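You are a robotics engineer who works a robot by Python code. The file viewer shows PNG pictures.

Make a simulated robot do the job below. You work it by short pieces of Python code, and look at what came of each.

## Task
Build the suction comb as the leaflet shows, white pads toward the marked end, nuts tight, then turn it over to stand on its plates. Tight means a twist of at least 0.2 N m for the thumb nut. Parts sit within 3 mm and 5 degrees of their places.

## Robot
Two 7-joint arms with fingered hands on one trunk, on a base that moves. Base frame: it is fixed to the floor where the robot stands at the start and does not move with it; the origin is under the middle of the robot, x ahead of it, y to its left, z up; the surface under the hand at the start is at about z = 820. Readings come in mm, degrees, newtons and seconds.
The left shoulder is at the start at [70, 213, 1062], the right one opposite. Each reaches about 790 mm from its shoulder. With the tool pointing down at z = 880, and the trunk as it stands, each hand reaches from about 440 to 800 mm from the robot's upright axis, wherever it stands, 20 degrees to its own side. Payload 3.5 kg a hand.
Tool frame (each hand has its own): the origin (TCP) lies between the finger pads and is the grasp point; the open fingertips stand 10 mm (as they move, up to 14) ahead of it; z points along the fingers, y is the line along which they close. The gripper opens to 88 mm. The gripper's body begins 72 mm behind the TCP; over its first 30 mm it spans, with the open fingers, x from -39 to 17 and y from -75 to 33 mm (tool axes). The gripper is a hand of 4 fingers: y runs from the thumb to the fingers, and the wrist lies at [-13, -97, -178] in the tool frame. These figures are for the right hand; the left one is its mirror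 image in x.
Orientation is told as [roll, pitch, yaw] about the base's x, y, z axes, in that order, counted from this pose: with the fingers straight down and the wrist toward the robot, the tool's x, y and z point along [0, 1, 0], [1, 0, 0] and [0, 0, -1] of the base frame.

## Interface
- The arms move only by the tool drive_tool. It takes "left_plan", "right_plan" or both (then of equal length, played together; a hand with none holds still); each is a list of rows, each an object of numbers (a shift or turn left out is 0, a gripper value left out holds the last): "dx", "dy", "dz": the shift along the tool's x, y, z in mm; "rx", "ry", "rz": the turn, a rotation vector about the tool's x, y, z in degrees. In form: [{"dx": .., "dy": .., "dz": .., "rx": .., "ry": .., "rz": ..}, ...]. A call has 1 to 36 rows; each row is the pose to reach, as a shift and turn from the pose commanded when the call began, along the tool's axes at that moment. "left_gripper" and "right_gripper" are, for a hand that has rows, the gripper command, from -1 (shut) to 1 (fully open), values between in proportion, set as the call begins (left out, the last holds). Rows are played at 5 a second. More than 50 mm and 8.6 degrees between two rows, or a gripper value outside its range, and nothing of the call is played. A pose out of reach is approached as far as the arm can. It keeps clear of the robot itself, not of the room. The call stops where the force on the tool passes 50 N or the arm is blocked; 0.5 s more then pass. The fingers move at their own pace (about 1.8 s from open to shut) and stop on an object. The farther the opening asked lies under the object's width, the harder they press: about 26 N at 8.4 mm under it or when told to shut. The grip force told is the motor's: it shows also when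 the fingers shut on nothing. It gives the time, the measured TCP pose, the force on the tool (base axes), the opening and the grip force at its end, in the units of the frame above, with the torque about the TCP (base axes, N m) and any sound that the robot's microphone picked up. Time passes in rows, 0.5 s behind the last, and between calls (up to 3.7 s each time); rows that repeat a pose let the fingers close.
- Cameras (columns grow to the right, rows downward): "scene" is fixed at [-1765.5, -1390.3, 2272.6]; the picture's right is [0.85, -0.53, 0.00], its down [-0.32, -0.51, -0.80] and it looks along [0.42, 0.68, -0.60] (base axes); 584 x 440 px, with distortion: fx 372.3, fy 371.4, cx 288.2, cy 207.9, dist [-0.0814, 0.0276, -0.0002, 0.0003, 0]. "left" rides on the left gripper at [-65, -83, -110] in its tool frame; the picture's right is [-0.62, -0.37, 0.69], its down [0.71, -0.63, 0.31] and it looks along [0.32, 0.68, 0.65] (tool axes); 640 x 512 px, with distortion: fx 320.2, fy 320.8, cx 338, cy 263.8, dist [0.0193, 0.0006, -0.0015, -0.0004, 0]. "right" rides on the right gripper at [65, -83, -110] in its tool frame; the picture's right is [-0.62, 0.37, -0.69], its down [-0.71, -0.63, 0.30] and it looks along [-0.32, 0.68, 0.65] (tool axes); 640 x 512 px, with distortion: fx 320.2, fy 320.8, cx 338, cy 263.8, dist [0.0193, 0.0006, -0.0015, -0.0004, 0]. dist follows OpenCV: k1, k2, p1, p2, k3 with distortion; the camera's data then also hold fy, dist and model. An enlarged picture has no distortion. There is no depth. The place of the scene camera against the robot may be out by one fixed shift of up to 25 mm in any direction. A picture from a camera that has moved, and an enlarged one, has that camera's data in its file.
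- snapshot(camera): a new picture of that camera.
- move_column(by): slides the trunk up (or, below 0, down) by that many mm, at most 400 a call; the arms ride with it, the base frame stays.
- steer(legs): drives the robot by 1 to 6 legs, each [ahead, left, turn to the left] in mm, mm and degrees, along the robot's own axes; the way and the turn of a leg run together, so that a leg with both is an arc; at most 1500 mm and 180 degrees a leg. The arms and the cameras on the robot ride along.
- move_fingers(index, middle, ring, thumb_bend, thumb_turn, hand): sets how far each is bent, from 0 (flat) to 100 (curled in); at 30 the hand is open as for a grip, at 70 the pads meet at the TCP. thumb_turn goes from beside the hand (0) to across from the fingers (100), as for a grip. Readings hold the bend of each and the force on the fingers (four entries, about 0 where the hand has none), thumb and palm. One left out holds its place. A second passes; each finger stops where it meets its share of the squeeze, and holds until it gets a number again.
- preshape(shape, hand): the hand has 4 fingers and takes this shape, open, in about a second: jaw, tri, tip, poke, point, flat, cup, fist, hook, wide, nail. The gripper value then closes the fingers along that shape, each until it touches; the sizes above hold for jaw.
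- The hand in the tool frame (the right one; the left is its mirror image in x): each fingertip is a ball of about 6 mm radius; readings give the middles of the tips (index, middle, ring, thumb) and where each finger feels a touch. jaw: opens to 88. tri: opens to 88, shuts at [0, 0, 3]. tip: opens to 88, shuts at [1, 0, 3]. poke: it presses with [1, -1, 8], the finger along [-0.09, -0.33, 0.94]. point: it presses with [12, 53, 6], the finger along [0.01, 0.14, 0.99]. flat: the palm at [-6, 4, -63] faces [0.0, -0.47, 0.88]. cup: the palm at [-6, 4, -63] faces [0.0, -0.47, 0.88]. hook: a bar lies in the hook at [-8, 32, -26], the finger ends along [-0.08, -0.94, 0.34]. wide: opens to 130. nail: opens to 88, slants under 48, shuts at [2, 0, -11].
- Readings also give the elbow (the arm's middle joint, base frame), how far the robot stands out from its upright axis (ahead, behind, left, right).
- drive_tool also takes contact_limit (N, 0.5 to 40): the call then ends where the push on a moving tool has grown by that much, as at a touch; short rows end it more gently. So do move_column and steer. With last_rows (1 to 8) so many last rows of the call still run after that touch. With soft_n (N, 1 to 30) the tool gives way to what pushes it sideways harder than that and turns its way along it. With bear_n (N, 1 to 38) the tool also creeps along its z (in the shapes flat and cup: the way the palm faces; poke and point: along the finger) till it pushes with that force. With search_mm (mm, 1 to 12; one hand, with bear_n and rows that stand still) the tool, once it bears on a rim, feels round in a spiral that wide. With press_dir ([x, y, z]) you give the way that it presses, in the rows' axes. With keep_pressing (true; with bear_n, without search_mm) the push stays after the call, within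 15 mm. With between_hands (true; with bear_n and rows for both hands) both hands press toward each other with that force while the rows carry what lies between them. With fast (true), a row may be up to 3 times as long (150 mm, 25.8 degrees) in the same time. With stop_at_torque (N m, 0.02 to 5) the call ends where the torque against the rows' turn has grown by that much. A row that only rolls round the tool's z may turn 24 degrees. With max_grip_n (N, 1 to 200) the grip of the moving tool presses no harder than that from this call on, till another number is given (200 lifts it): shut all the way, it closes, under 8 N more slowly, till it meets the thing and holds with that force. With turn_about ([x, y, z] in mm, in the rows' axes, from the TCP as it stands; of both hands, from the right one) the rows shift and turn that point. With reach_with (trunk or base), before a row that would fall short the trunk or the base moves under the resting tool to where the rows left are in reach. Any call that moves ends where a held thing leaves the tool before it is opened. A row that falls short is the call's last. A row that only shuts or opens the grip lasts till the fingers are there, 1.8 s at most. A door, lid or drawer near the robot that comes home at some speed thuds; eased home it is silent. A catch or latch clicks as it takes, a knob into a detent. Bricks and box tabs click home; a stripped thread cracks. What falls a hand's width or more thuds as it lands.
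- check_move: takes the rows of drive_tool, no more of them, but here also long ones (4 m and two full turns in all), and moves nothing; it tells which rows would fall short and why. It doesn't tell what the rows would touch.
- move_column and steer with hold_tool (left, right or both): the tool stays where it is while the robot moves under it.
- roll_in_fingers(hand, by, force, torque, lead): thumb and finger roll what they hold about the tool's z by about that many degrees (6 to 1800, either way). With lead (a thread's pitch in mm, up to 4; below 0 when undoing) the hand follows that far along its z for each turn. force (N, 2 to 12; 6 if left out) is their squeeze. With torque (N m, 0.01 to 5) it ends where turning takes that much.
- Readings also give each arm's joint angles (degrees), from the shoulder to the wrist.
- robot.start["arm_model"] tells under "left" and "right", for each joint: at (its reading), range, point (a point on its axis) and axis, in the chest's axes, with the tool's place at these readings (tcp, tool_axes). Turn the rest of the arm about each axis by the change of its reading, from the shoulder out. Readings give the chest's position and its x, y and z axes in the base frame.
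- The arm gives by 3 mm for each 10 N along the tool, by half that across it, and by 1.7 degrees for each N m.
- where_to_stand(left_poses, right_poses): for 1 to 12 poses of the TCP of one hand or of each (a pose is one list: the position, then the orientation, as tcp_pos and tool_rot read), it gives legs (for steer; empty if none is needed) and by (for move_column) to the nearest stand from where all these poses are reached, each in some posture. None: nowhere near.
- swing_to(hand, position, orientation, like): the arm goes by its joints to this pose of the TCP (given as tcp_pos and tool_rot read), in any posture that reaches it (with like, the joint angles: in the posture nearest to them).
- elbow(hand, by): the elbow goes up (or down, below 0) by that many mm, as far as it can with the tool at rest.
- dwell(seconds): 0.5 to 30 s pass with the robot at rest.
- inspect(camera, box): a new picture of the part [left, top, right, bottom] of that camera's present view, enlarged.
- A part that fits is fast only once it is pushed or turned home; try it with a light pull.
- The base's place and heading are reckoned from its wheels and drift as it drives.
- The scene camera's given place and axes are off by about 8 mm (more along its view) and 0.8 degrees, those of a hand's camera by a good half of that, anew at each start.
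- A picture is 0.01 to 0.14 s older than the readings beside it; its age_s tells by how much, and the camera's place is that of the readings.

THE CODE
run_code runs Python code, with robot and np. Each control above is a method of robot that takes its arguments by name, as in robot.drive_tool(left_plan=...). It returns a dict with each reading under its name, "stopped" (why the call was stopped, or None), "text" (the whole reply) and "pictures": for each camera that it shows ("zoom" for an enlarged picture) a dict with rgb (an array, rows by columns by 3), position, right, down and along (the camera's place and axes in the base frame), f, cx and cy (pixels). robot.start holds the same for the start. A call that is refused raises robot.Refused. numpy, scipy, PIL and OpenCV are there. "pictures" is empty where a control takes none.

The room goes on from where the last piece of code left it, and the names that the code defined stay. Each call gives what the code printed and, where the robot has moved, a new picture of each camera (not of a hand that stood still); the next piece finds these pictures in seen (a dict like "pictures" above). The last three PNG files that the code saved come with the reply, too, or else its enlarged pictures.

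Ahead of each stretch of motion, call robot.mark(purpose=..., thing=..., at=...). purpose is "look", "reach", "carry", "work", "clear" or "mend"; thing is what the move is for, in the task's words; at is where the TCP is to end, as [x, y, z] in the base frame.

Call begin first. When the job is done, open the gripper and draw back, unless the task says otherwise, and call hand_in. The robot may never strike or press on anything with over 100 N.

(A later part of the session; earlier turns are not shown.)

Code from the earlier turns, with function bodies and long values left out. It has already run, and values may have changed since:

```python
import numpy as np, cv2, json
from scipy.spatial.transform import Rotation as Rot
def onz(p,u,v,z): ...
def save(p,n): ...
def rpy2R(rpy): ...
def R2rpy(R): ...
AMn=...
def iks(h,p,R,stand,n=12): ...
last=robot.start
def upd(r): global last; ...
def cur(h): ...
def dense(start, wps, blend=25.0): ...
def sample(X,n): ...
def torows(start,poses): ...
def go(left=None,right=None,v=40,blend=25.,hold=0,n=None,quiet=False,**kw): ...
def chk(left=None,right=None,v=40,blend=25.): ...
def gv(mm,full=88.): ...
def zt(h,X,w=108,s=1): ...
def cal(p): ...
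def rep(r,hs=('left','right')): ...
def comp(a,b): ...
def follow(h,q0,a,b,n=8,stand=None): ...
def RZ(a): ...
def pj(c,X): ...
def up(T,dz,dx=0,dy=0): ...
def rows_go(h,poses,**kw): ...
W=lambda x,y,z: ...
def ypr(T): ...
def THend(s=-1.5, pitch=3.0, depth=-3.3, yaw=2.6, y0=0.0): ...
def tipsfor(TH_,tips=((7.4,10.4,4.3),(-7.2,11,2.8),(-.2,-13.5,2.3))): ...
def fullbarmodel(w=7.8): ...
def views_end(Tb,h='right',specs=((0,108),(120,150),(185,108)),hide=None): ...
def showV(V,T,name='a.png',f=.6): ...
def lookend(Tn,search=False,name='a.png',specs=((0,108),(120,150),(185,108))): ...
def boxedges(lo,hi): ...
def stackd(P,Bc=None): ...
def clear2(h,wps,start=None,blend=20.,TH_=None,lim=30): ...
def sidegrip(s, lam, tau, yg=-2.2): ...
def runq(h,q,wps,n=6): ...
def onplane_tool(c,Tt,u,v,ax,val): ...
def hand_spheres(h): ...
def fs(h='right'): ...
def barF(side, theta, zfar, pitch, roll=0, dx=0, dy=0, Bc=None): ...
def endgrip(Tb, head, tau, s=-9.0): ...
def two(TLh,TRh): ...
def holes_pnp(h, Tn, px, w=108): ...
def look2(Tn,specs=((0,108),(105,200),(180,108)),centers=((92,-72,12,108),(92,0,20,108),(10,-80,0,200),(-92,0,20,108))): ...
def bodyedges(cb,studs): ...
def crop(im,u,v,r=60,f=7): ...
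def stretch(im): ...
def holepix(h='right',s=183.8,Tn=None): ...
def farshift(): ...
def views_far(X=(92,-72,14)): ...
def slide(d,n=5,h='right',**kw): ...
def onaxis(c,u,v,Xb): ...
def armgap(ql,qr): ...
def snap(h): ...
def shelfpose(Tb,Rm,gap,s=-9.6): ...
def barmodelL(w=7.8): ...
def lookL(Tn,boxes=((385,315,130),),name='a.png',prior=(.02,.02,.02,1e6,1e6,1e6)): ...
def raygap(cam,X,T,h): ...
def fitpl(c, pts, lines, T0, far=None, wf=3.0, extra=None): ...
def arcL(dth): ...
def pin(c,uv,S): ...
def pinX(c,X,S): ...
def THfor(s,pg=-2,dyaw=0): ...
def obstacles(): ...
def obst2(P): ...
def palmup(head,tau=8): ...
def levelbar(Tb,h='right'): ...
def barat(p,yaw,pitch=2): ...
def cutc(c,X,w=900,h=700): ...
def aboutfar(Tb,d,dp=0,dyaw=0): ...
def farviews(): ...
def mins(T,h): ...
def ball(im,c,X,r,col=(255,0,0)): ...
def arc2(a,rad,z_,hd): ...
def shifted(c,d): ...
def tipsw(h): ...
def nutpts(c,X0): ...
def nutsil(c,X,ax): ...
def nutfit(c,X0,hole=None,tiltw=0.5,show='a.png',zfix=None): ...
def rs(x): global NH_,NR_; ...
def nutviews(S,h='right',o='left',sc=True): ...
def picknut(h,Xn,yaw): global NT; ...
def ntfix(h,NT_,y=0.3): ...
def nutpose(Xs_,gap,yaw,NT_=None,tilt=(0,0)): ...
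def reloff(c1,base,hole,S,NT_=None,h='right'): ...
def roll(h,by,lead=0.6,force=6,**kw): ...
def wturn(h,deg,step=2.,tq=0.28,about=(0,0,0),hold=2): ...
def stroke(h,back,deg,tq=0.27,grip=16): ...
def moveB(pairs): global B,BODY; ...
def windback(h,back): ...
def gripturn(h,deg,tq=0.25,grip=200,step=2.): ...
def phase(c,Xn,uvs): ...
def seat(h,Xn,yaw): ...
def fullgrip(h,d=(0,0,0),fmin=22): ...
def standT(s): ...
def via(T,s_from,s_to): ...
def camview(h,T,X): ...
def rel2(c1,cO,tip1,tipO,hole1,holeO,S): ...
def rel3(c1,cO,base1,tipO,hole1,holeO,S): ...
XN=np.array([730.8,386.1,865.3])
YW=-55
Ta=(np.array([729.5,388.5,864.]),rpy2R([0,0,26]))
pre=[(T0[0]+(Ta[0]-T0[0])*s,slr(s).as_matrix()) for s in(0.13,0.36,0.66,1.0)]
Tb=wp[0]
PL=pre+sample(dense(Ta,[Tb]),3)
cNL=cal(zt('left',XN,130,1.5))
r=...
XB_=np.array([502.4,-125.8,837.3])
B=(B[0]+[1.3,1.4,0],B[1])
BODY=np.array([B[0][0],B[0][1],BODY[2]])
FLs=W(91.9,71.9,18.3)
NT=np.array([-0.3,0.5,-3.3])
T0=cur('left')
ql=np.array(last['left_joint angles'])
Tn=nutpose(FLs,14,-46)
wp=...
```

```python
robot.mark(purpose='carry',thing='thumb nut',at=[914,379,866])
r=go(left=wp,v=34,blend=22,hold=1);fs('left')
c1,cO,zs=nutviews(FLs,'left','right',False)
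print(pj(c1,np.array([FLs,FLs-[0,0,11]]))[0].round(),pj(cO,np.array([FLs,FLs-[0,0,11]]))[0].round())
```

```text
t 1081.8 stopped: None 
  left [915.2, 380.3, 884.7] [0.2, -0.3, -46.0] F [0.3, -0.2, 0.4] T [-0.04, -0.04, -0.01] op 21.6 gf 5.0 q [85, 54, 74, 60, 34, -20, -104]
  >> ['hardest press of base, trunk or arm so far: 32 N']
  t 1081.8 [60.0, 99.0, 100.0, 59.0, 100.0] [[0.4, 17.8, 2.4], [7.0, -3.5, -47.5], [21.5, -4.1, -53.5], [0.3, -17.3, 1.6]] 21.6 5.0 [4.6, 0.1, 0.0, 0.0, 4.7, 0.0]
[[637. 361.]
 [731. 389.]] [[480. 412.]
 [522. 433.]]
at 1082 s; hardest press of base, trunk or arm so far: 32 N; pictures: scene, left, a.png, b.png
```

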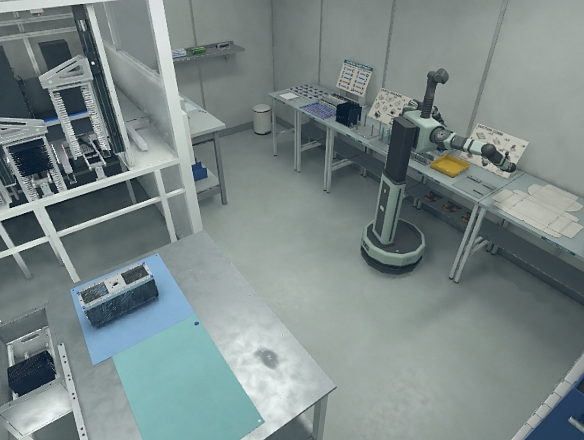

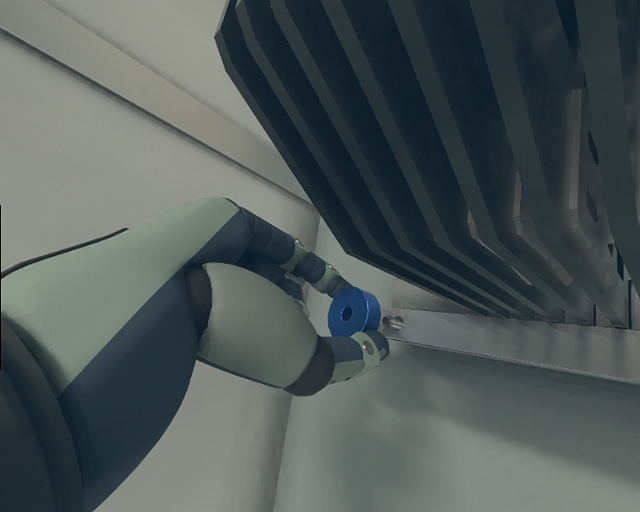

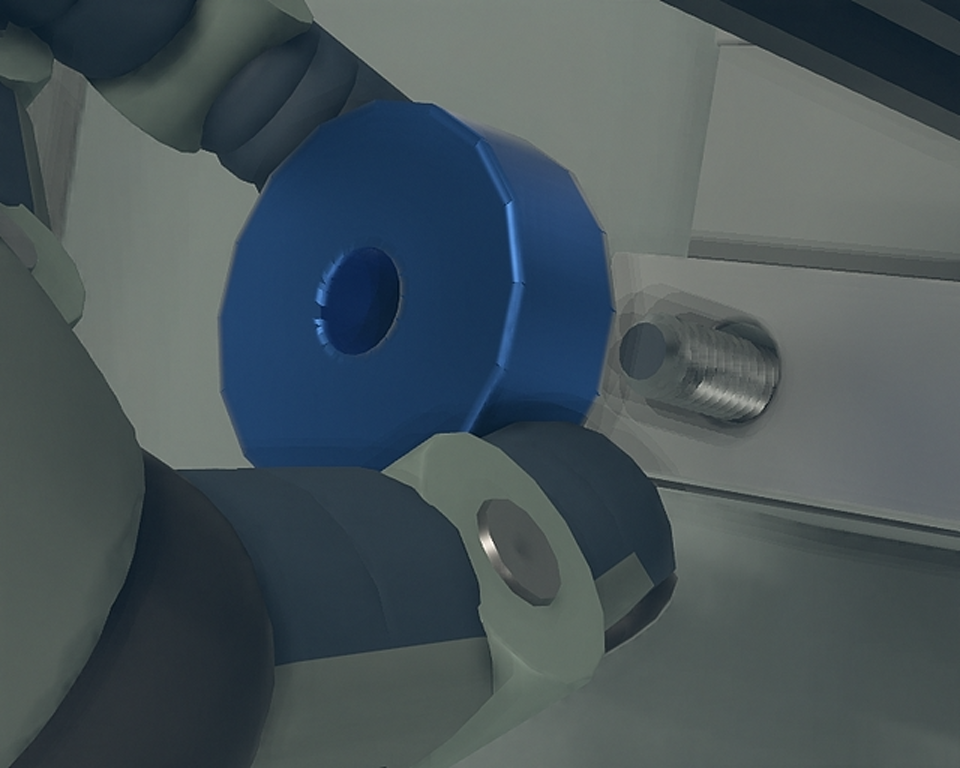

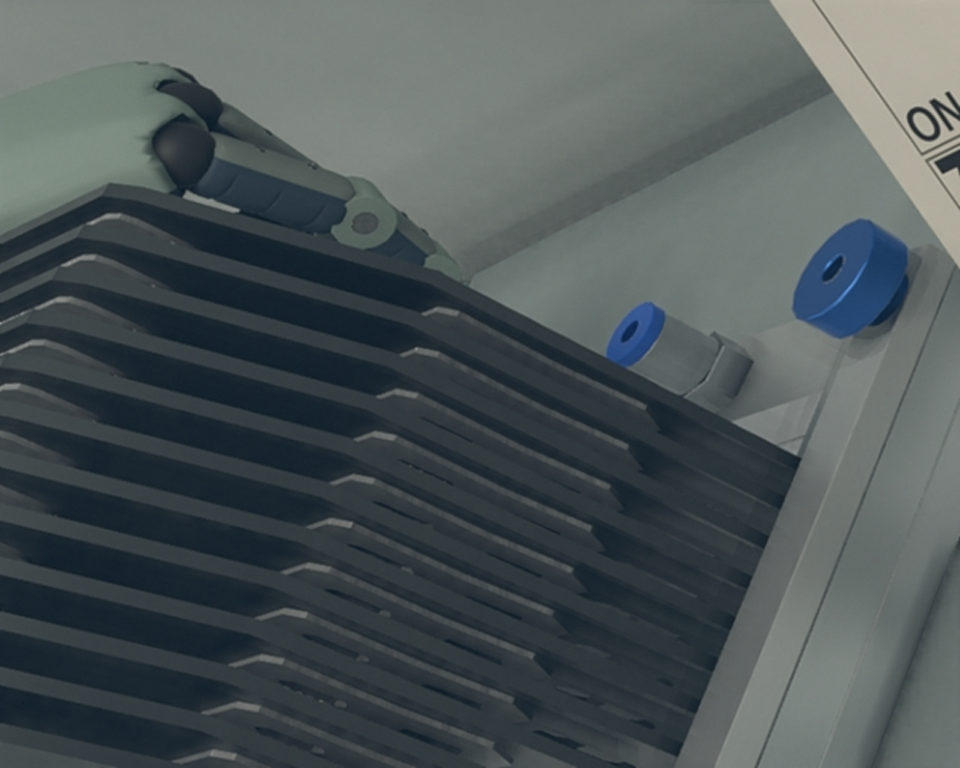

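```python
reloff(c1,(746,377),(361,301),FLs,h='left');print(onz(c1,642,351,862.7),onz(c1,746,377,851.7))
# bar width as a scale check
for z in(849.7,851.7,853.7):
    a,b,c_,d_=[onz(c1,*p,z) for p in((690,258),(955,281),(690,481),(955,519))];e=(b-a)/np.linalg.norm(b-a);print(z,np.linalg.norm(np.cross(c_-a,e)).round(2),np.linalg.norm(np.cross(d_-a,e)).round(2))
```

```text
shift [0.9 1.  0.5] own [ 2.54  2.   25.94]
[913.46 378.22 862.7 ] [912.63 378.   851.7 ]
849.7 16.12 15.64
851.7 15.89 15.42
853.7 15.66 15.2
at 1082 s; hardest press of base, trunk or arm so far: 32 N; pictures: none, as the robot has not moved
```

```python
FLs=np.array([913.2,378.2,862.7])
T0=cur('left');Rg=rpy2R([0,0,-46]);r=rows_go('left',[(T0[0]+np.array([-2.1,-1.9,0])*min(1,k/2)+[0,0,-8.5*k/4],Rg) for k in (1,2,3,4,4)])
c1,cO,zs=nutviews(FLs,'left',None,False)
```

```text
t 1082.9 stopped: None 
  left [913.7, 376.5, 876.5] [-0.6, 0.4, -46.1] F [-0.6, 0.1, -0.1] T [0.0, -0.02, -0.01] op 21.6 gf 5.2 q [84, 53, 74, 59, 34, -20, -104]
  >> ['hardest press of base, trunk or arm so far: 32 N']
at 1083 s; hardest press of base, trunk or arm so far: 32 N; pictures: scene, left, a.png
```

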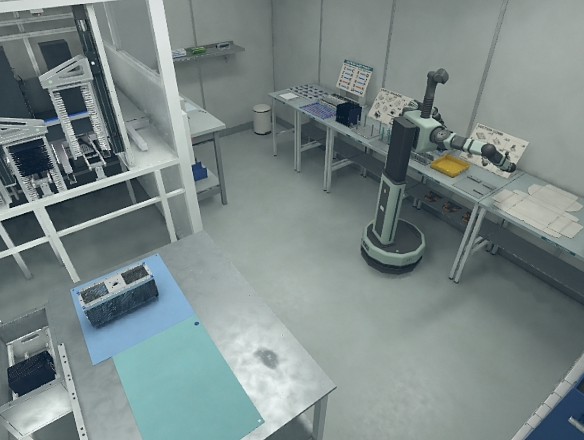

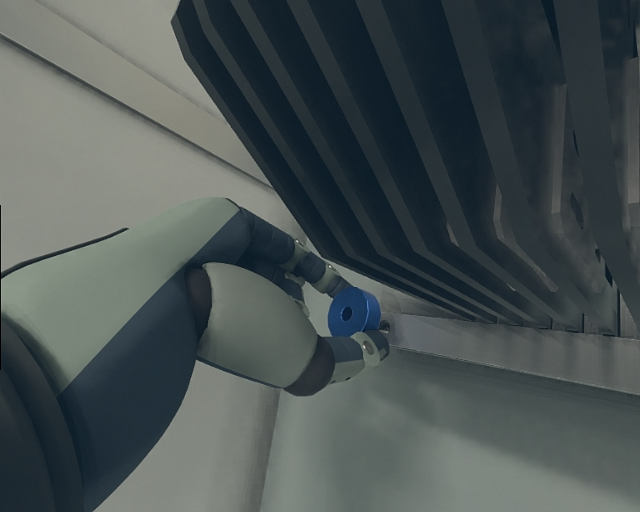

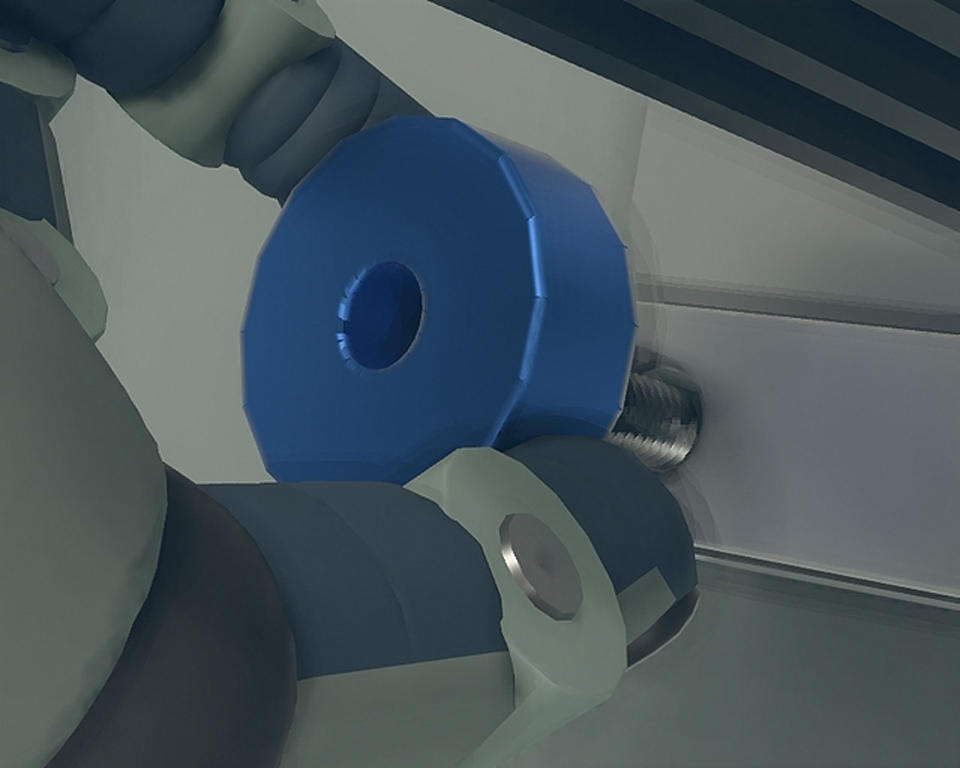

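```python
reloff(c1,(666,423),(383,315),FLs,h='left');print(onz(c1,666,423,851.7))
```

```text
shift [0.2 0.3 0.1] own [ 1.08 -1.8  17.38]
[912.92 377.92 851.7 ]
at 1083 s; hardest press of base, trunk or arm so far: 32 N; pictures: none, as the robot has not moved
```

```python
T0=cur('left');r=upd(robot.drive_tool(left_plan=[dict(zip(('dx','dy','dz'),map(float,T0[1].T@np.array(d)))) for d in([-1.0,1.5,-1.0],[-1.0,1.5,-2],[-1.0,1.5,-2])]));rep(r,['left'])
c1,cO,zs=nutviews(FLs,'left',None,False)
```

```text
t 1083.6 stopped: None 
  left [911.6, 378.9, 875.9] [-0.5, 0.4, -46.1] F [-0.2, 0.3, 0.5] T [0.03, -0.03, 0.04] op 21.6 gf 4.8 q [84, 53, 74, 59, 34, -20, -104]
  >> ['hardest press of base, trunk or arm so far: 32 N']
at 1084 s; hardest press of base, trunk or arm so far: 32 N; pictures: scene, a.png
```

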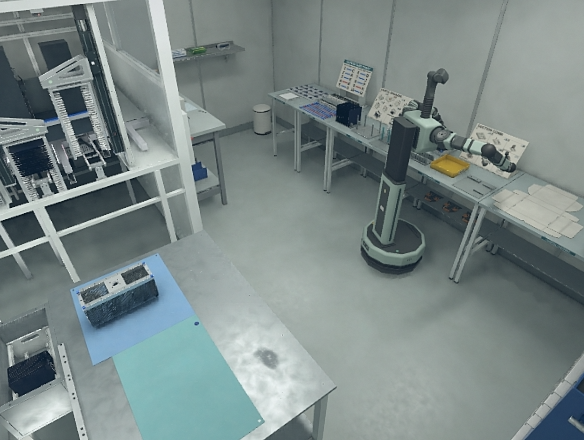

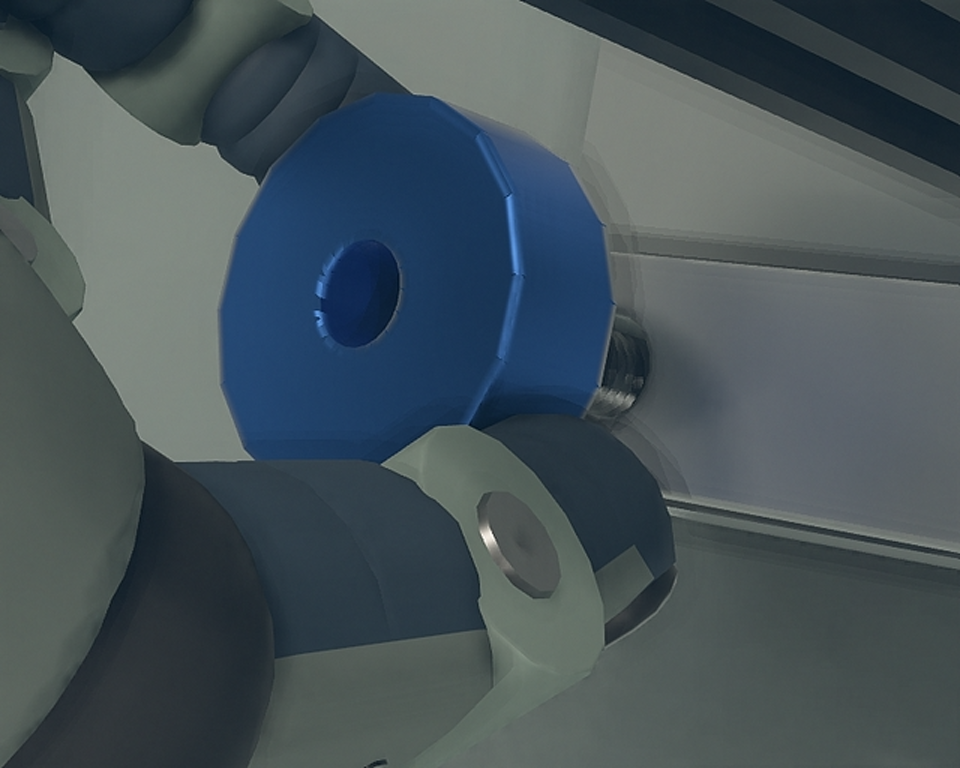

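```python
reloff(c1,(614,371),(361,293),FLs,h='left');print(onz(c1,614,371,851.7))
```

```text
shift [-0.1 -0.3 -0. ] own [-1.3  -0.03 16.66]
[913.27 378.52 851.7 ]
at 1084 s; hardest press of base, trunk or arm so far: 32 N; pictures: none, as the robot has not moved
```

```python
T0=cur('left');row=dict(zip(('dx','dy','dz'),map(float,T0[1].T@np.array([0.4,0,0]))))
r=upd(robot.drive_tool(left_plan=[row]*14,bear_n=2.5));rep(r,['left']);fs('left');c1,cO,zs=nutviews(FLs,'left',None,False)
```

```text
t 1086.6 stopped: None 
  left [912.6, 378.1, 866.2] [-0.5, 0.3, -46.1] F [1.8, -0.9, 2.7] T [0.0, 0.0, -0.02] op 19.7 gf 5.5 q [82, 52, 73, 58, 32, -20, -104]
  >> ['hardest press of base, trunk or arm so far: 32 N']
  t 1086.6 [62.0, 99.0, 100.0, 61.0, 100.0] [[0.2, 14.9, 3.1], [7.0, -3.5, -47.5], [21.5, -4.1, -53.5], [0.4, -15.3, 2.1]] 19.7 5.5 [5.4, 0.0, 0.0, 0.0, 3.4, 0.0]
at 1087 s; hardest press of base, trunk or arm so far: 32 N; pictures: scene, left, a.png
```

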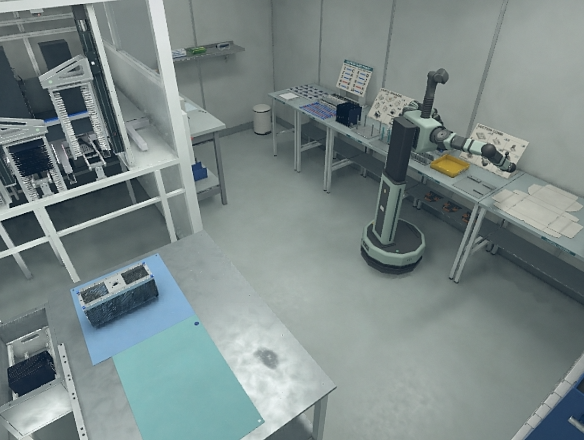

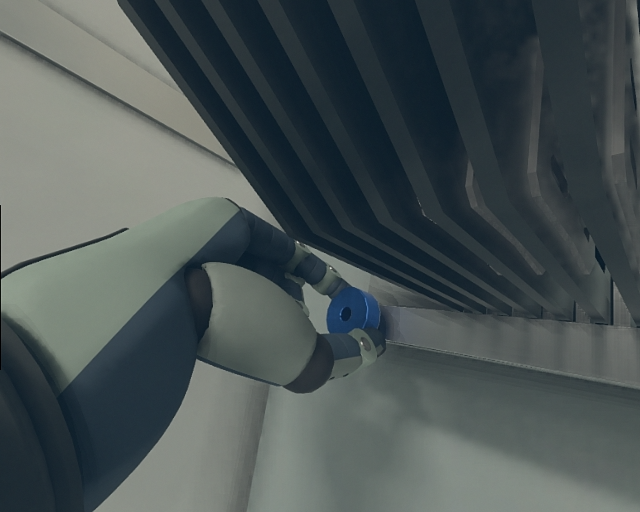

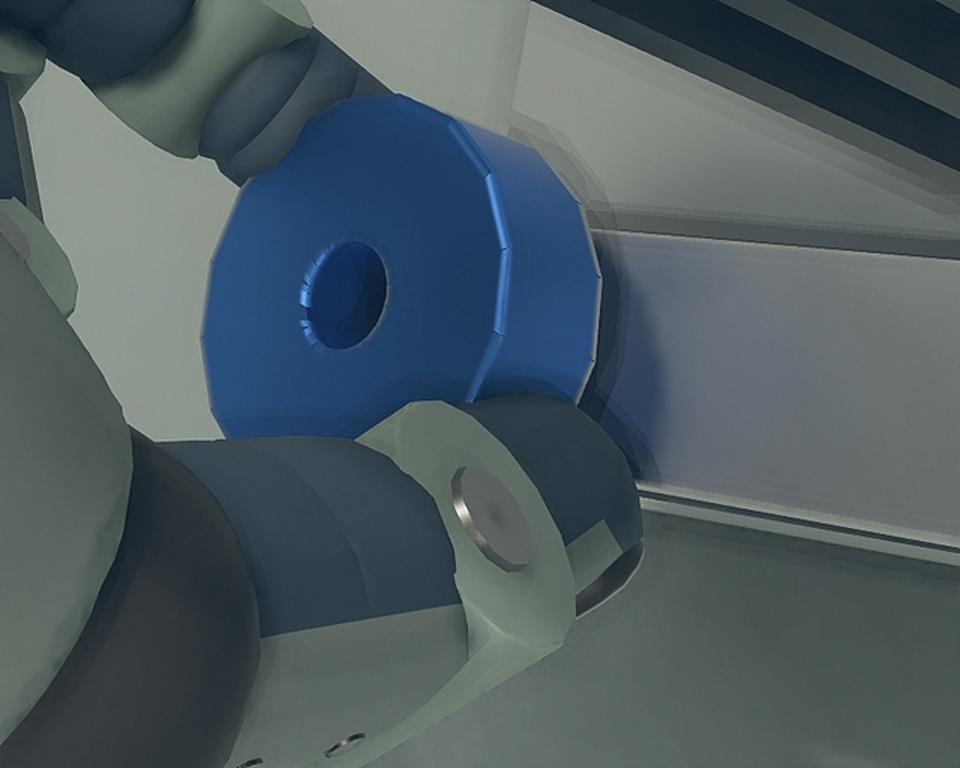

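```python
robot.mark(purpose='work',thing='thumb nut',at=[913,378,863])
r=roll('left',1400,lead=0.6);c1,cO,zs=nutviews(FLs,'left',None,False)
```

```text
t 1145.9 stopped: None 
  left [912.9, 377.6, 863.7] [-0.5, 0.4, -46.1] F [0.9, 0.6, -0.7] T [-0.03, 0.03, 0.0] op 23.6 gf 0.1 q [82, 52, 73, 58, 32, -21, -104]
  >> ['hardest press of base, trunk or arm so far: 32 N', 'fingers rolled: 1021.0', 'strokes: 30']
  t 1145.9 [59.0, 94.0, 96.0, 63.0, 100.0] [[-6.6, 17.7, 4.9], [7.3, -3.1, -40.9], [21.0, -4.8, -48.4], [7.4, -17.1, 2.3]] 23.6 0.1 [0.1, 0.0, 0.1, 0.1, 0.1, 0.0]
at 1146 s; hardest press of base, trunk or arm so far: 32 N; pictures: scene, left, a.png
```

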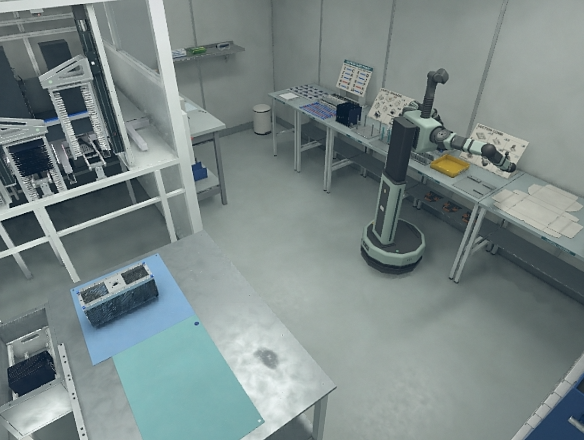

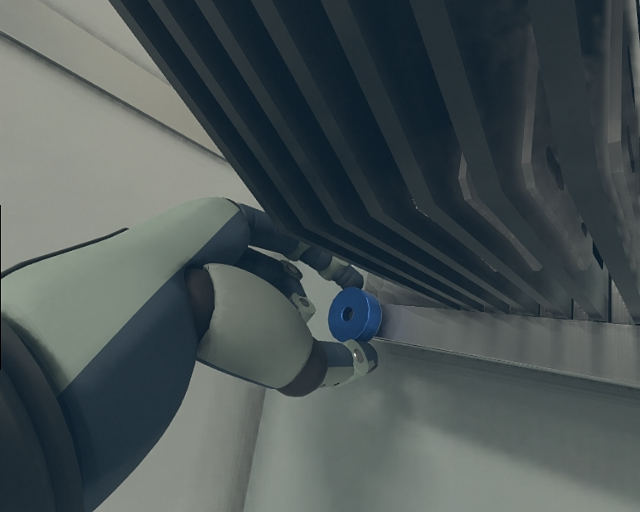

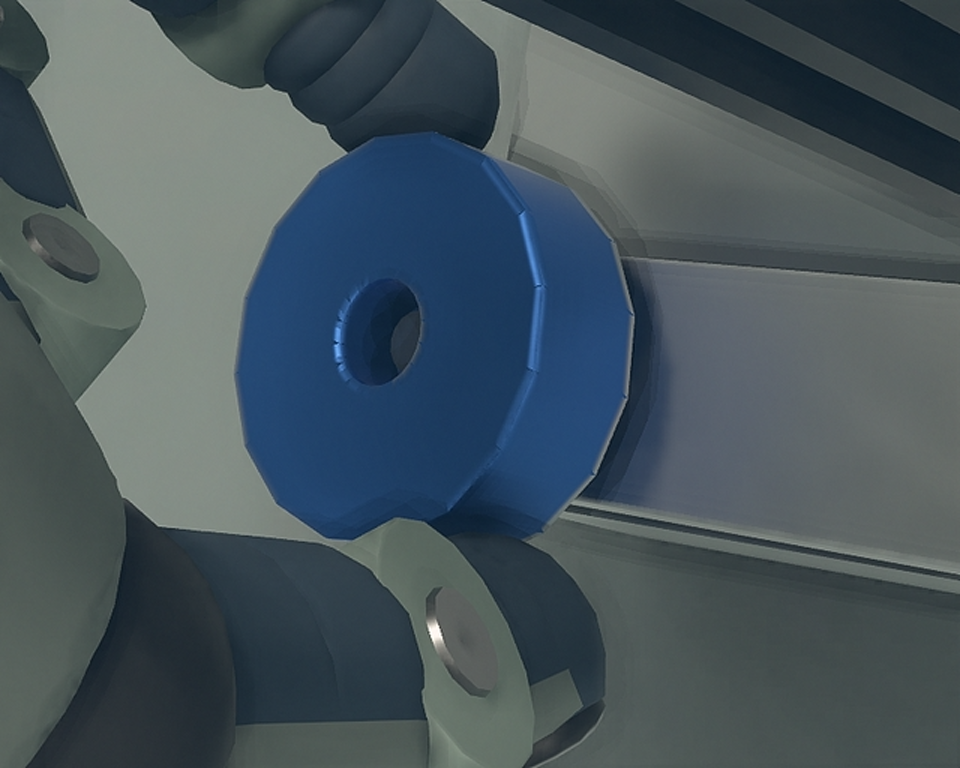

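```python
r=roll('left',700,lead=0.3);c1,cO,zs=nutviews(FLs,'left',None,False)
XF=np.array([913.2,378.2,865.5]);ql=np.array(last['left_joint angles'])
for y in(-36,-40,-46,-60,-70,-78,-85):
    T=(XF-[0,0,1.3],rpy2R([0,0,y]));print(y,{k:v for k,v in mins(T,'left').items() if v<30},[np.round(x) for x in follow('left',ql,cur('left'),T,6)])
```

```text
t 1166.7 stopped: it turns too hard, or the strokes slip, at about 0.13 N m 
  left [913.0, 378.5, 865.3] [-0.5, 0.3, -46.1] F [0.0, -0.6, -0.9] T [0.04, -0.01, 0.0] op 24.4 gf 0.0 q [83, 52, 73, 58, 32, -20, -104]
  >> ['hardest press of base, trunk or arm so far: 32 N', 'fingers rolled: 289.0', 'strokes: 9', 'stopped: it turns too hard, or the strokes slip, at about 0.13 N m']
  t 1166.7 [57.0, 95.0, 96.0, 64.0, 100.0] [[-6.2, 20.3, 3.3], [7.1, -2.9, -42.2], [21.0, -4.8, -48.4], [6.7, -17.7, 3.4]] 24.4 0.0 [0.1, 0.1, 0.1, 0.0, 0.1, 0.0]
-36 {'body': 2, 'stack': 10} [array([ 91.,  51.,  53.,  65.,  19., -14., -83.]), np.float64(22.0), np.float64(56.0), np.float64(0.0)]
-40 {'body': 2, 'stack': 17} [array([ 92.,  51.,  52.,  63.,  18., -18., -86.]), np.float64(22.0), np.float64(55.0), np.float64(0.0)]
-46 {'body': 2, 'stack': 20} [array([ 92.,  49.,  49.,  59.,  15., -25., -89.]), np.float64(24.0), np.float64(55.0), np.float64(0.0)]
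-60 {'body': 2, 'stack': 23} [array([ 90.,  44.,  42.,  49.,   7., -41., -94.]), np.float64(31.0), np.float64(47.0), np.float64(0.0)]
-70 {'body': 2, 'stack': 25} [array([ 86.,  39.,  39.,  37.,  -0., -53., -95.]), np.float64(39.0), np.float64(35.0), np.float64(0.0)]
-78 {'body': 2, 'stack': 25} [array([ 79.,  34.,  41.,  21.,  -4., -66., -97.]), np.float64(50.0), np.float64(19.0), np.float64(0.0)]
-85 {'body': 2, 'stack': 23} [array([  78.,   33.,   42.,   19.,    0.,  -71., -106.]), np.float64(58.0), np.float64(17.0), np.float64(10.0)]
at 1167 s; hardest press of base, trunk or arm so far: 32 N; pictures: scene, a.png
```

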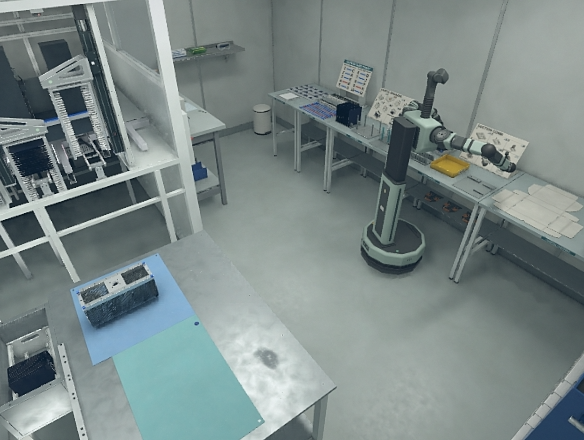

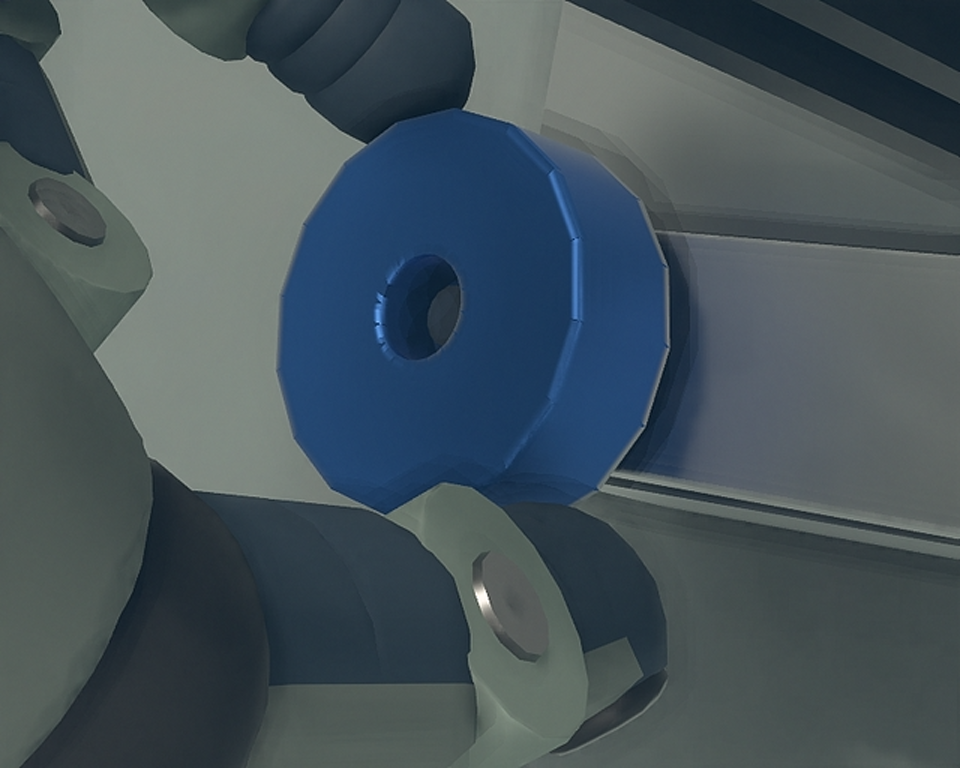

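```python
r=upd(robot.preshape(shape='tri',hand='left'))
XF=np.array([913.2,378.2,865.3])
X,nt=seat('left',XF,-38.5);rep(last,['left']);fs('left');c1,cO,zs=nutviews(FLs,'left',None,False)
```

```text
nut in tool [ 0.3  1.6 -0. ] [-0.   0.1]
t 1169.5 stopped: None 
  left [912.9, 378.8, 864.6] [-0.1, 0.0, -38.6] F [-0.2, 0.7, -0.1] T [-0.01, -0.01, 0.01] op 32.9 gf 0.0 q [82, 55, 75, 63, 31, -12, -97]
  >> ['hardest press of base, trunk or arm so far: 32 N']
  t 1169.5 [55.0, 56.0, 95.0, 55.0, 100.0] [[-6.6, 21.7, 3.5], [6.6, 21.5, 3.4], [21.4, -6.3, -46.9], [0.5, -23.2, 1.6]] 32.9 0.0 [0.1, 0.0, 0.0, 0.0, 0.1, 0.1]
at 1170 s; hardest press of base, trunk or arm so far: 32 N; pictures: scene, left, a.png
```

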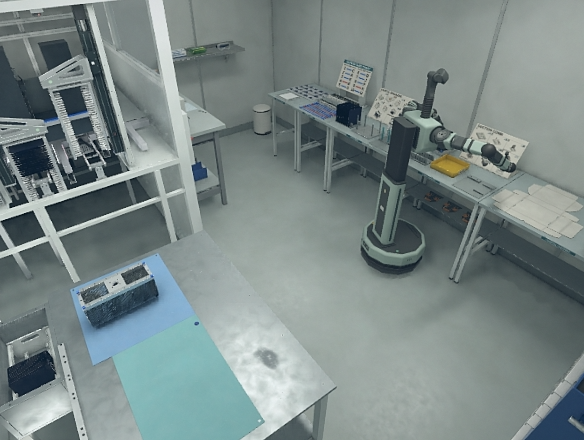

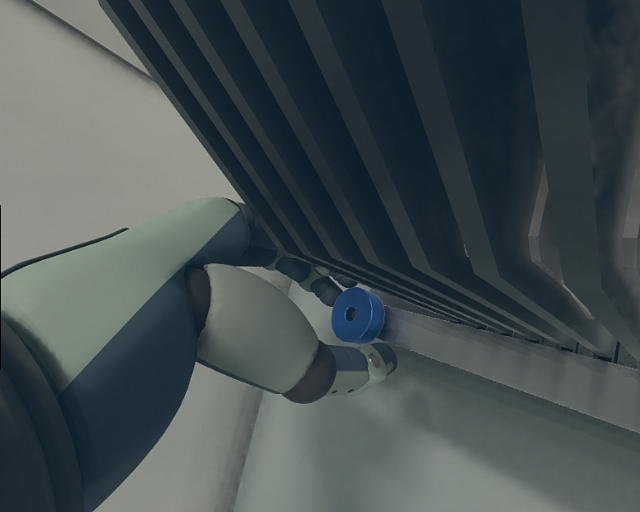

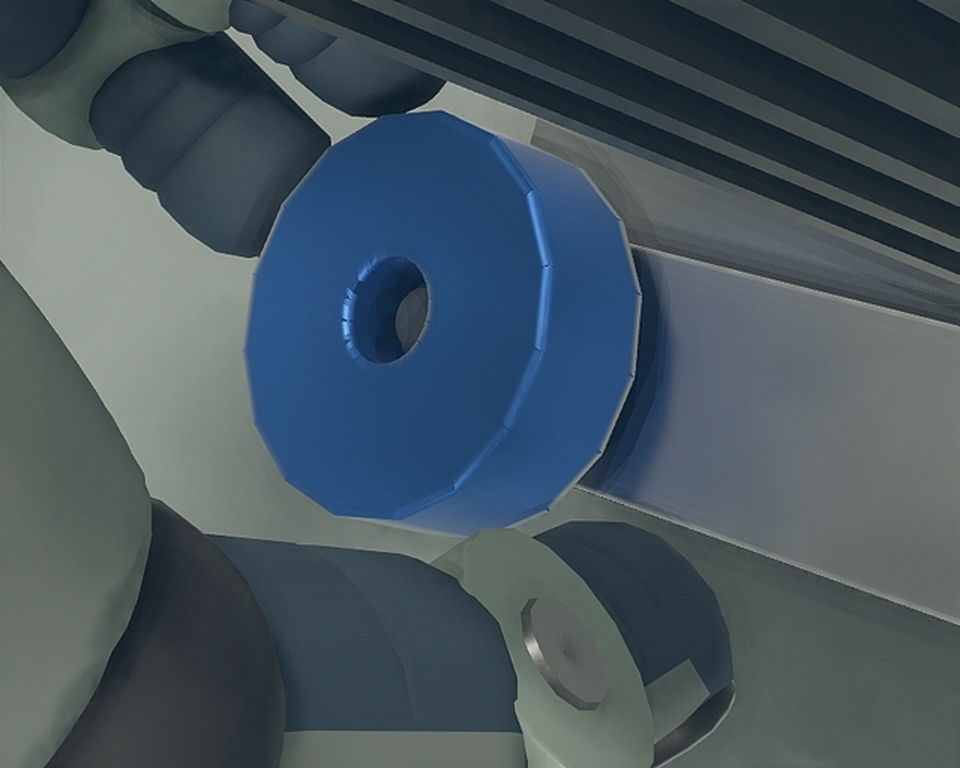

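```python
ok=fullgrip('left',(0,1.0,0.7));print(ok)
if ok:
    deg=37;n=19;rows=[dict(dx=float(1.8*k/n),dy=float(0.6*k/n),rz=float(deg*k/n)) for k in range(1,n+1)];rows+=[rows[-1]]*3
    r=upd(robot.drive_tool(left_plan=rows,stop_at_torque=0.31));rep(r,['left']);fs('left')
c1old=c1;c1,cO,zs=nutviews(FLs,'left',None,False)
```

```text
grip 1171.0 [0.6, -0.2, -0.6] [-0.03, -0.05, -0.02] [13.0, 11.2, 22.5] [[-7.2, 14.7, 3.1], [9.1, 13.4, 3.3], [-0.1, -14.8, 2.1]]
True
t 1177.5 stopped: None 
  left [915.9, 377.9, 864.0] [-0.1, 0.0, -74.9] F [-5.6, 1.6, 0.6] T [-0.01, 0.04, 0.28] op 15.6 gf 26.0 q [81, 34, 54, 22, 25, -62, -121]
  >> ['hardest press of base, trunk or arm so far: 32 N']
  t 1177.5 [62.0, 65.0, 100.0, 60.0, 100.0] [[-7.2, 14.7, 3.1], [8.3, 13.2, 2.7], [21.0, -3.7, -55.1], [-0.1, -14.8, 2.1]] 15.6 26.0 [15.9, 18.9, 0.0, 0.0, 28.0, 0.0]
at 1178 s; hardest press of base, trunk or arm so far: 32 N; pictures: scene, left, a.png
```

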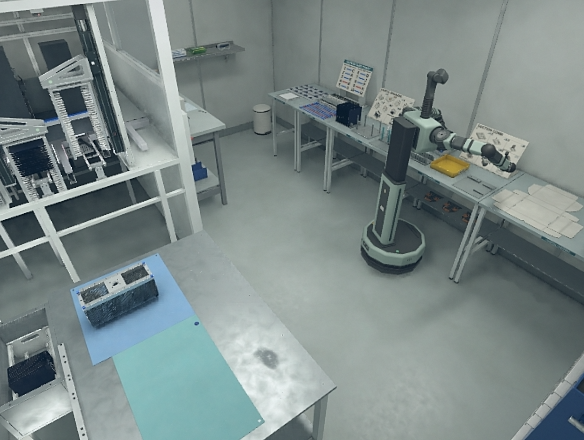

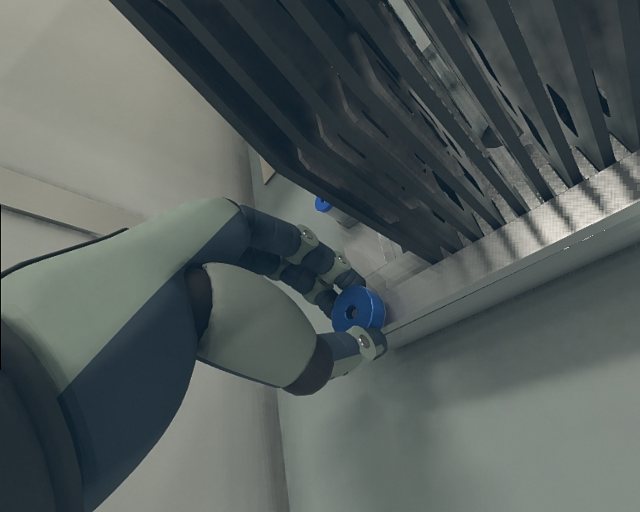

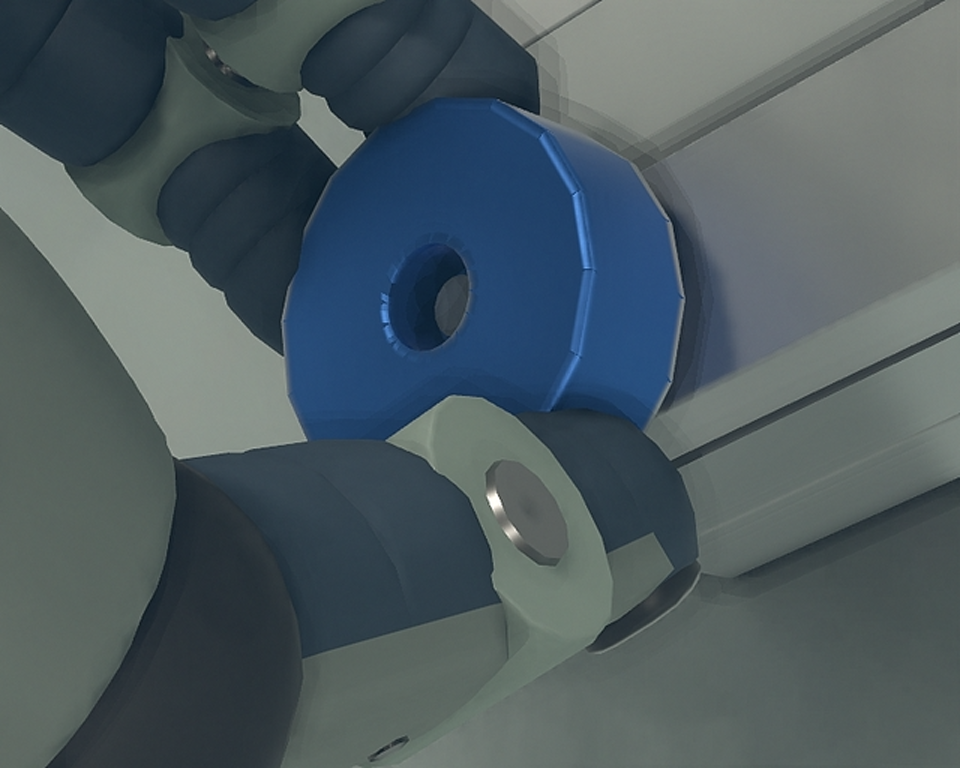

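```python
T0=cur('left');d=T0[1].T@np.array([-2.6,0.8,0])
rows=[dict(dx=float(d[0]*k/3),dy=float(d[1]*k/3),rz=4*k/3) for k in(1,2,3,3,3,3)]
print(robot.check_move(left_plan=rows)['text'].split('\n')[0])
r=upd(robot.drive_tool(left_plan=rows,stop_at_torque=0.12));rep(r,['left']);fs('left')
c1old=c1;c1,cO,zs=nutviews(FLs,'left',None,False)
```

```text
every row is in reach
t 1178.8 stopped: None 
  left [915.6, 378.2, 864.0] [-0.2, 0.2, -79.0] F [1.5, -2.1, -0.3] T [-0.04, -0.04, 0.32] op 15.6 gf 25.6 q [79, 32, 49, 16, 18, -69, -118]
  >> ['hardest press of base, trunk or arm so far: 32 N']
  t 1178.8 [62.0, 64.0, 100.0, 61.0, 100.0] [[-7.2, 14.7, 3.1], [8.3, 13.2, 2.7], [21.0, -3.7, -55.1], [0.7, -14.7, 1.9]] 15.6 25.6 [16.2, 22.4, 0.1, 0.1, 25.7, 0.1]
at 1179 s; hardest press of base, trunk or arm so far: 32 N; pictures: scene, left, a.png
```

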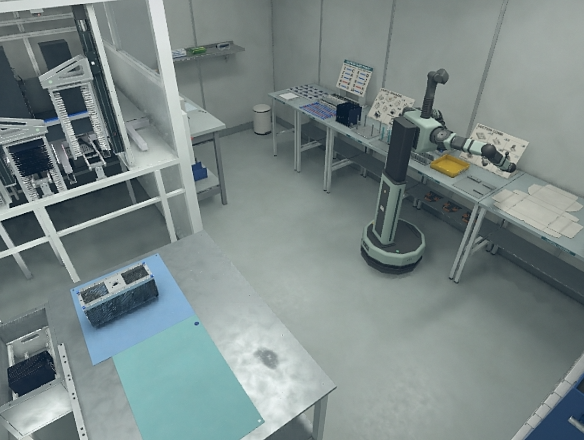

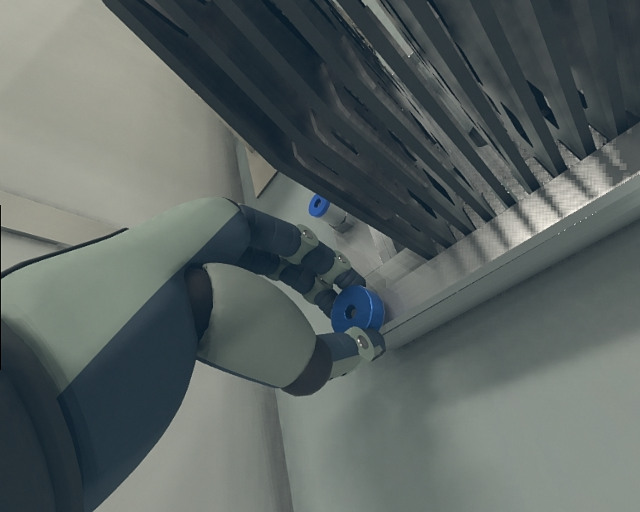

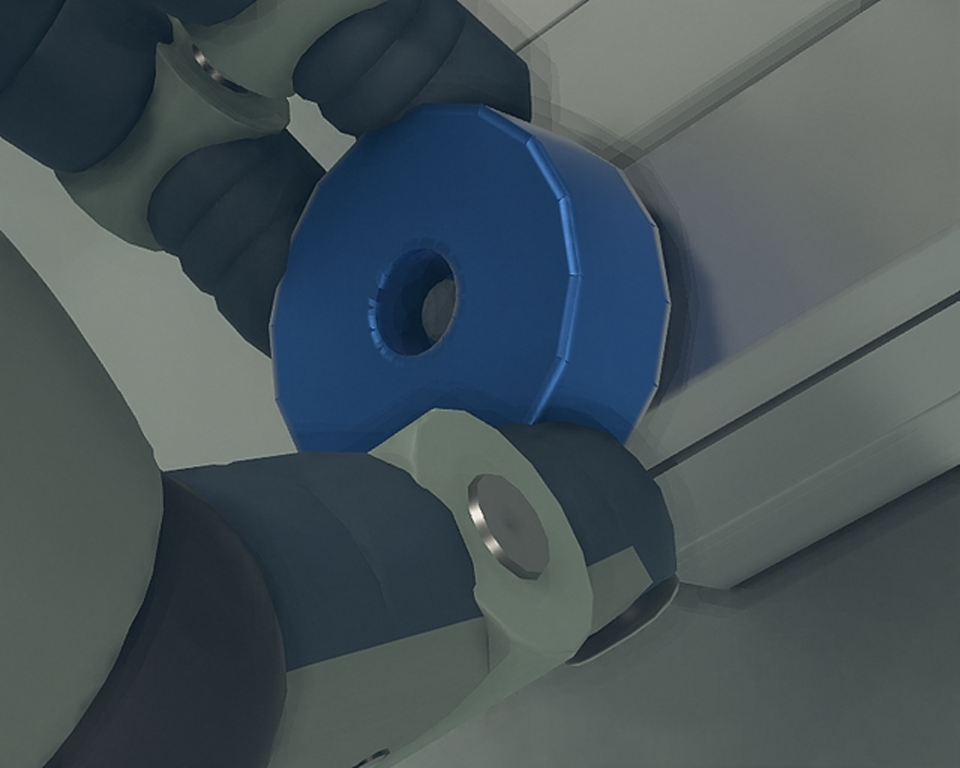

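```python
print({h:AMn[h]['rg'].tolist() for h in AMn})
def RYd(a): return Rot.from_euler('y',a,degrees=True).as_matrix()
def graspC(h,al,zg=42.,dep=16.,be=0.,cx=-6.,cz=-6.):
    s=1 if h=='right' else -1;a=np.radians(al)
    z=np.array([0,s*np.cos(a),-np.sin(a)]);y=np.array([1.,0,0]);x=np.cross(y,z);R=np.c_[x,y,z]@RZ(be*s)
    c=np.array([0,-s*(62.5-dep),zg]);return (c-R@np.array([cx*s,0,cz]),R)
def combT(p,yaw,th,zg=42.):
    R=RZ(yaw)@RYd(th);return (np.array(p,float)-R@[0,0,zg],R)
def flipkeys(xe=700,ye=315,yawe=0,zg=42.,aR=(19,-7),aL=(12,-7),zt_=968):
    p0=W(0,0,zg);y0=BODY[2];ze=820+137-zg;K=[]
    for f,z,th,u in((0,p0[2],0,0),(0.03,p0[2]+30,0,0),(0.25,zt_-18,22,0),(0.55,zt_,58,0),(0.8,zt_,90,.5),(0.95,zt_,122,1),(1,zt_-14,155,1),(1,ze+22,180,1),(1,ze,180,1)):
        K.append(dict(p=np.r_[p0[:2]+(np.array([xe,ye])-p0[:2])*f,z],yaw=y0+(yawe-y0)*f,th=th,right=aR[0]+(aR[1]-aR[0])*u,left=aL[0]+(aL[1]-aL[0])*u))
    return K
def handT(h,k,zg=42.): return comp(combT(k['p'],k['yaw'],k['th'],zg),graspC(h,k[h],zg))
K=flipkeys()
for h in('right','left'):
    for k in K:
        T=handT(h,k);Sp,Sr=hand_spheres(h);P=T[0]+Sp[18:]@T[1].T
        print(h,k['th'],T[0].round(),{n:round((d-Sr[18:]).min()) for n,d in obst2(P).items() if n not in('stack','body') and (d-Sr[18:]).min()<70})
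```

```text
{'left': [[-66.0, 170.0], [-23.0, 147.0], [-147.0, 147.0], [2.0, 144.0], [-84.0, 84.0], [-115.0, 115.0], [-172.0, 172.0]], 'right': [[-66.0, 170.0], [-23.0, 147.0], [-147.0, 147.0], [2.0, 144.0], [-84.0, 84.0], [-115.0, 115.0], [-172.0, 172.0]]}
right 0 [818. 272. 890.] {'tray': 20, 'table': 61, 'leaflet': 53}
right 0 [814. 272. 920.] {'tray': 50, 'leaflet': 65}
right 22 [790. 273. 953.] {}
right 58 [756. 274. 970.] {}
right 90 [729. 274. 968.] {}
right 122 [712. 274. 964.] {}
right 155 [703. 274. 948.] {'leaflet': 49}
right 180 [700. 274. 930.] {'tray': 57, 'table': 36, 'leaflet': 39}
right 180 [700. 274. 908.] {'tray': 37, 'table': 14, 'leaflet': 30}
left 0 [821. 350. 891.] {'posts': 57, 'table': 45, 'wplate': 31}
left 0 [817. 350. 921.] {'posts': 53, 'wplate': 61}
left 22 [792. 351. 954.] {}
left 58 [758. 352. 970.] {}
left 90 [730. 354. 968.] {}
left 122 [712. 356. 964.] {}
left 155 [703. 356. 948.] {}
left 180 [700. 356. 930.] {'table': 36, 'wplate': 48}
left 180 [700. 356. 908.] {'table': 14, 'wplate': 38}
at 1179 s; hardest press of base, trunk or arm so far: 32 N; pictures: none, as the robot has not moved
```

```python
import time
def pathIK(h,K,stand,q0=None,verbose=False,n=4):
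    Ts=[handT(h,k) for k in K]
    if q0 is None:
        o=iks(h,*Ts[0],stand,n=7);Q=[]
        for m,q,el in o:
            if all(np.abs(q-x).max()>45 for x in Q): Q.append(q)
        Q=Q[:2]
    else: Q=[q0]
    best=None
    for q in Q:
        mm=99;err=0;qs=[q];tr=0
        for a,b in zip(Ts[:-1],Ts[1:]):
            q,t_,m_,e_=follow(h,q,a,b,n,stand);mm=min(mm,m_);err=max(err,e_);qs.append(q);tr+=t_
            if err>25: break
        sc=mm-err
        if best is None or sc>best[0]: best=(sc,mm,err,qs,tr)
    return best
t0=time.time()
for stand in((236.8,163.3,-14.9,1216),(236.8,163.3,15,1216),(230,230,5,1216),(230,230,5,1130),(225,235,0,1130)):
    out=[pathIK(h,K,stand) for h in('right','left')]
    print(stand,[(round(o[1]),round(o[2]),round(o[4])) if o else None for o in out],round(time.time()-t0))
for h,o in zip(('right','left'),out):
    for q in o[3]: print(h,q.round())
w_=robot.where_to_stand(left_poses=[list(map(float,np.r_[handT('left',k)[0],R2rpy(handT('left',k)[1])])) for k in K],right_poses=[list(map(float,np.r_[handT('right',k)[0],R2rpy(handT('right',k)[1])])) for k in K]);print(w_['text'])
```

```text
(236.8, 163.3, -14.9, 1216) [(2, 27, 212), (7, 0, 204)] 1
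(236.8, 163.3, 15, 1216) [(35, 0, 178), (2, 30, 200)] 2
(230, 230, 5, 1216) [(25, 0, 185), (2, 3, 202)] 2
(230, 230, 5, 1130) [(31, 0, 164), (7, 0, 158)] 3
(225, 235, 0, 1130) [(26, 0, 165), (10, 0, 162)] 4
right [ 88.  25.  49.  84. -26.  10.  -7.]
right [ 92.  28.  51.  89. -22.  12.  -6.]
right [102.  30.  56.  96.  -1.   3.  18.]
right [105.  28.  61.  89.  18. -26.  46.]
right [101.  31.  68.  91.  22. -34.  74.]
right [ 97.  32.  75.  90.  31. -42. 102.]
right [ 88.  23.  81.  70.  45. -67. 111.]
right [ 83.  14.  77.  51.  50. -88. 119.]
right [ 81.  12.  74.  48.  46. -89. 119.]
left [ 89.  33.  27.  69. -55. -10.   9.]
left [ 91.  42.  40.  79. -41. -15.  -0.]
left [107.  47.  39.  92. -19. -19.  15.]
left [114.  47.  43.  92.   6. -38.  41.]
left [111.  50.  52.  92.  20. -48.  64.]
left [107.  48.  60.  89.  35. -60.  87.]
left [100.  36.  57.  69.  43. -86.  97.]
left [  91.   30.   55.   56.   34. -105.  119.]
left [  88.   29.   55.   53.   31. -105.  120.]
solution.py:74: UserWarning: Gimbal lock detected. Setting third angle to zero since it is not possible to uniquely determine all angles.
legs: [[150.0, 0.0, 0.0]]
by: -100.0
at 1179 s; hardest press of base, trunk or arm so far: 32 N; pictures: scene
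```

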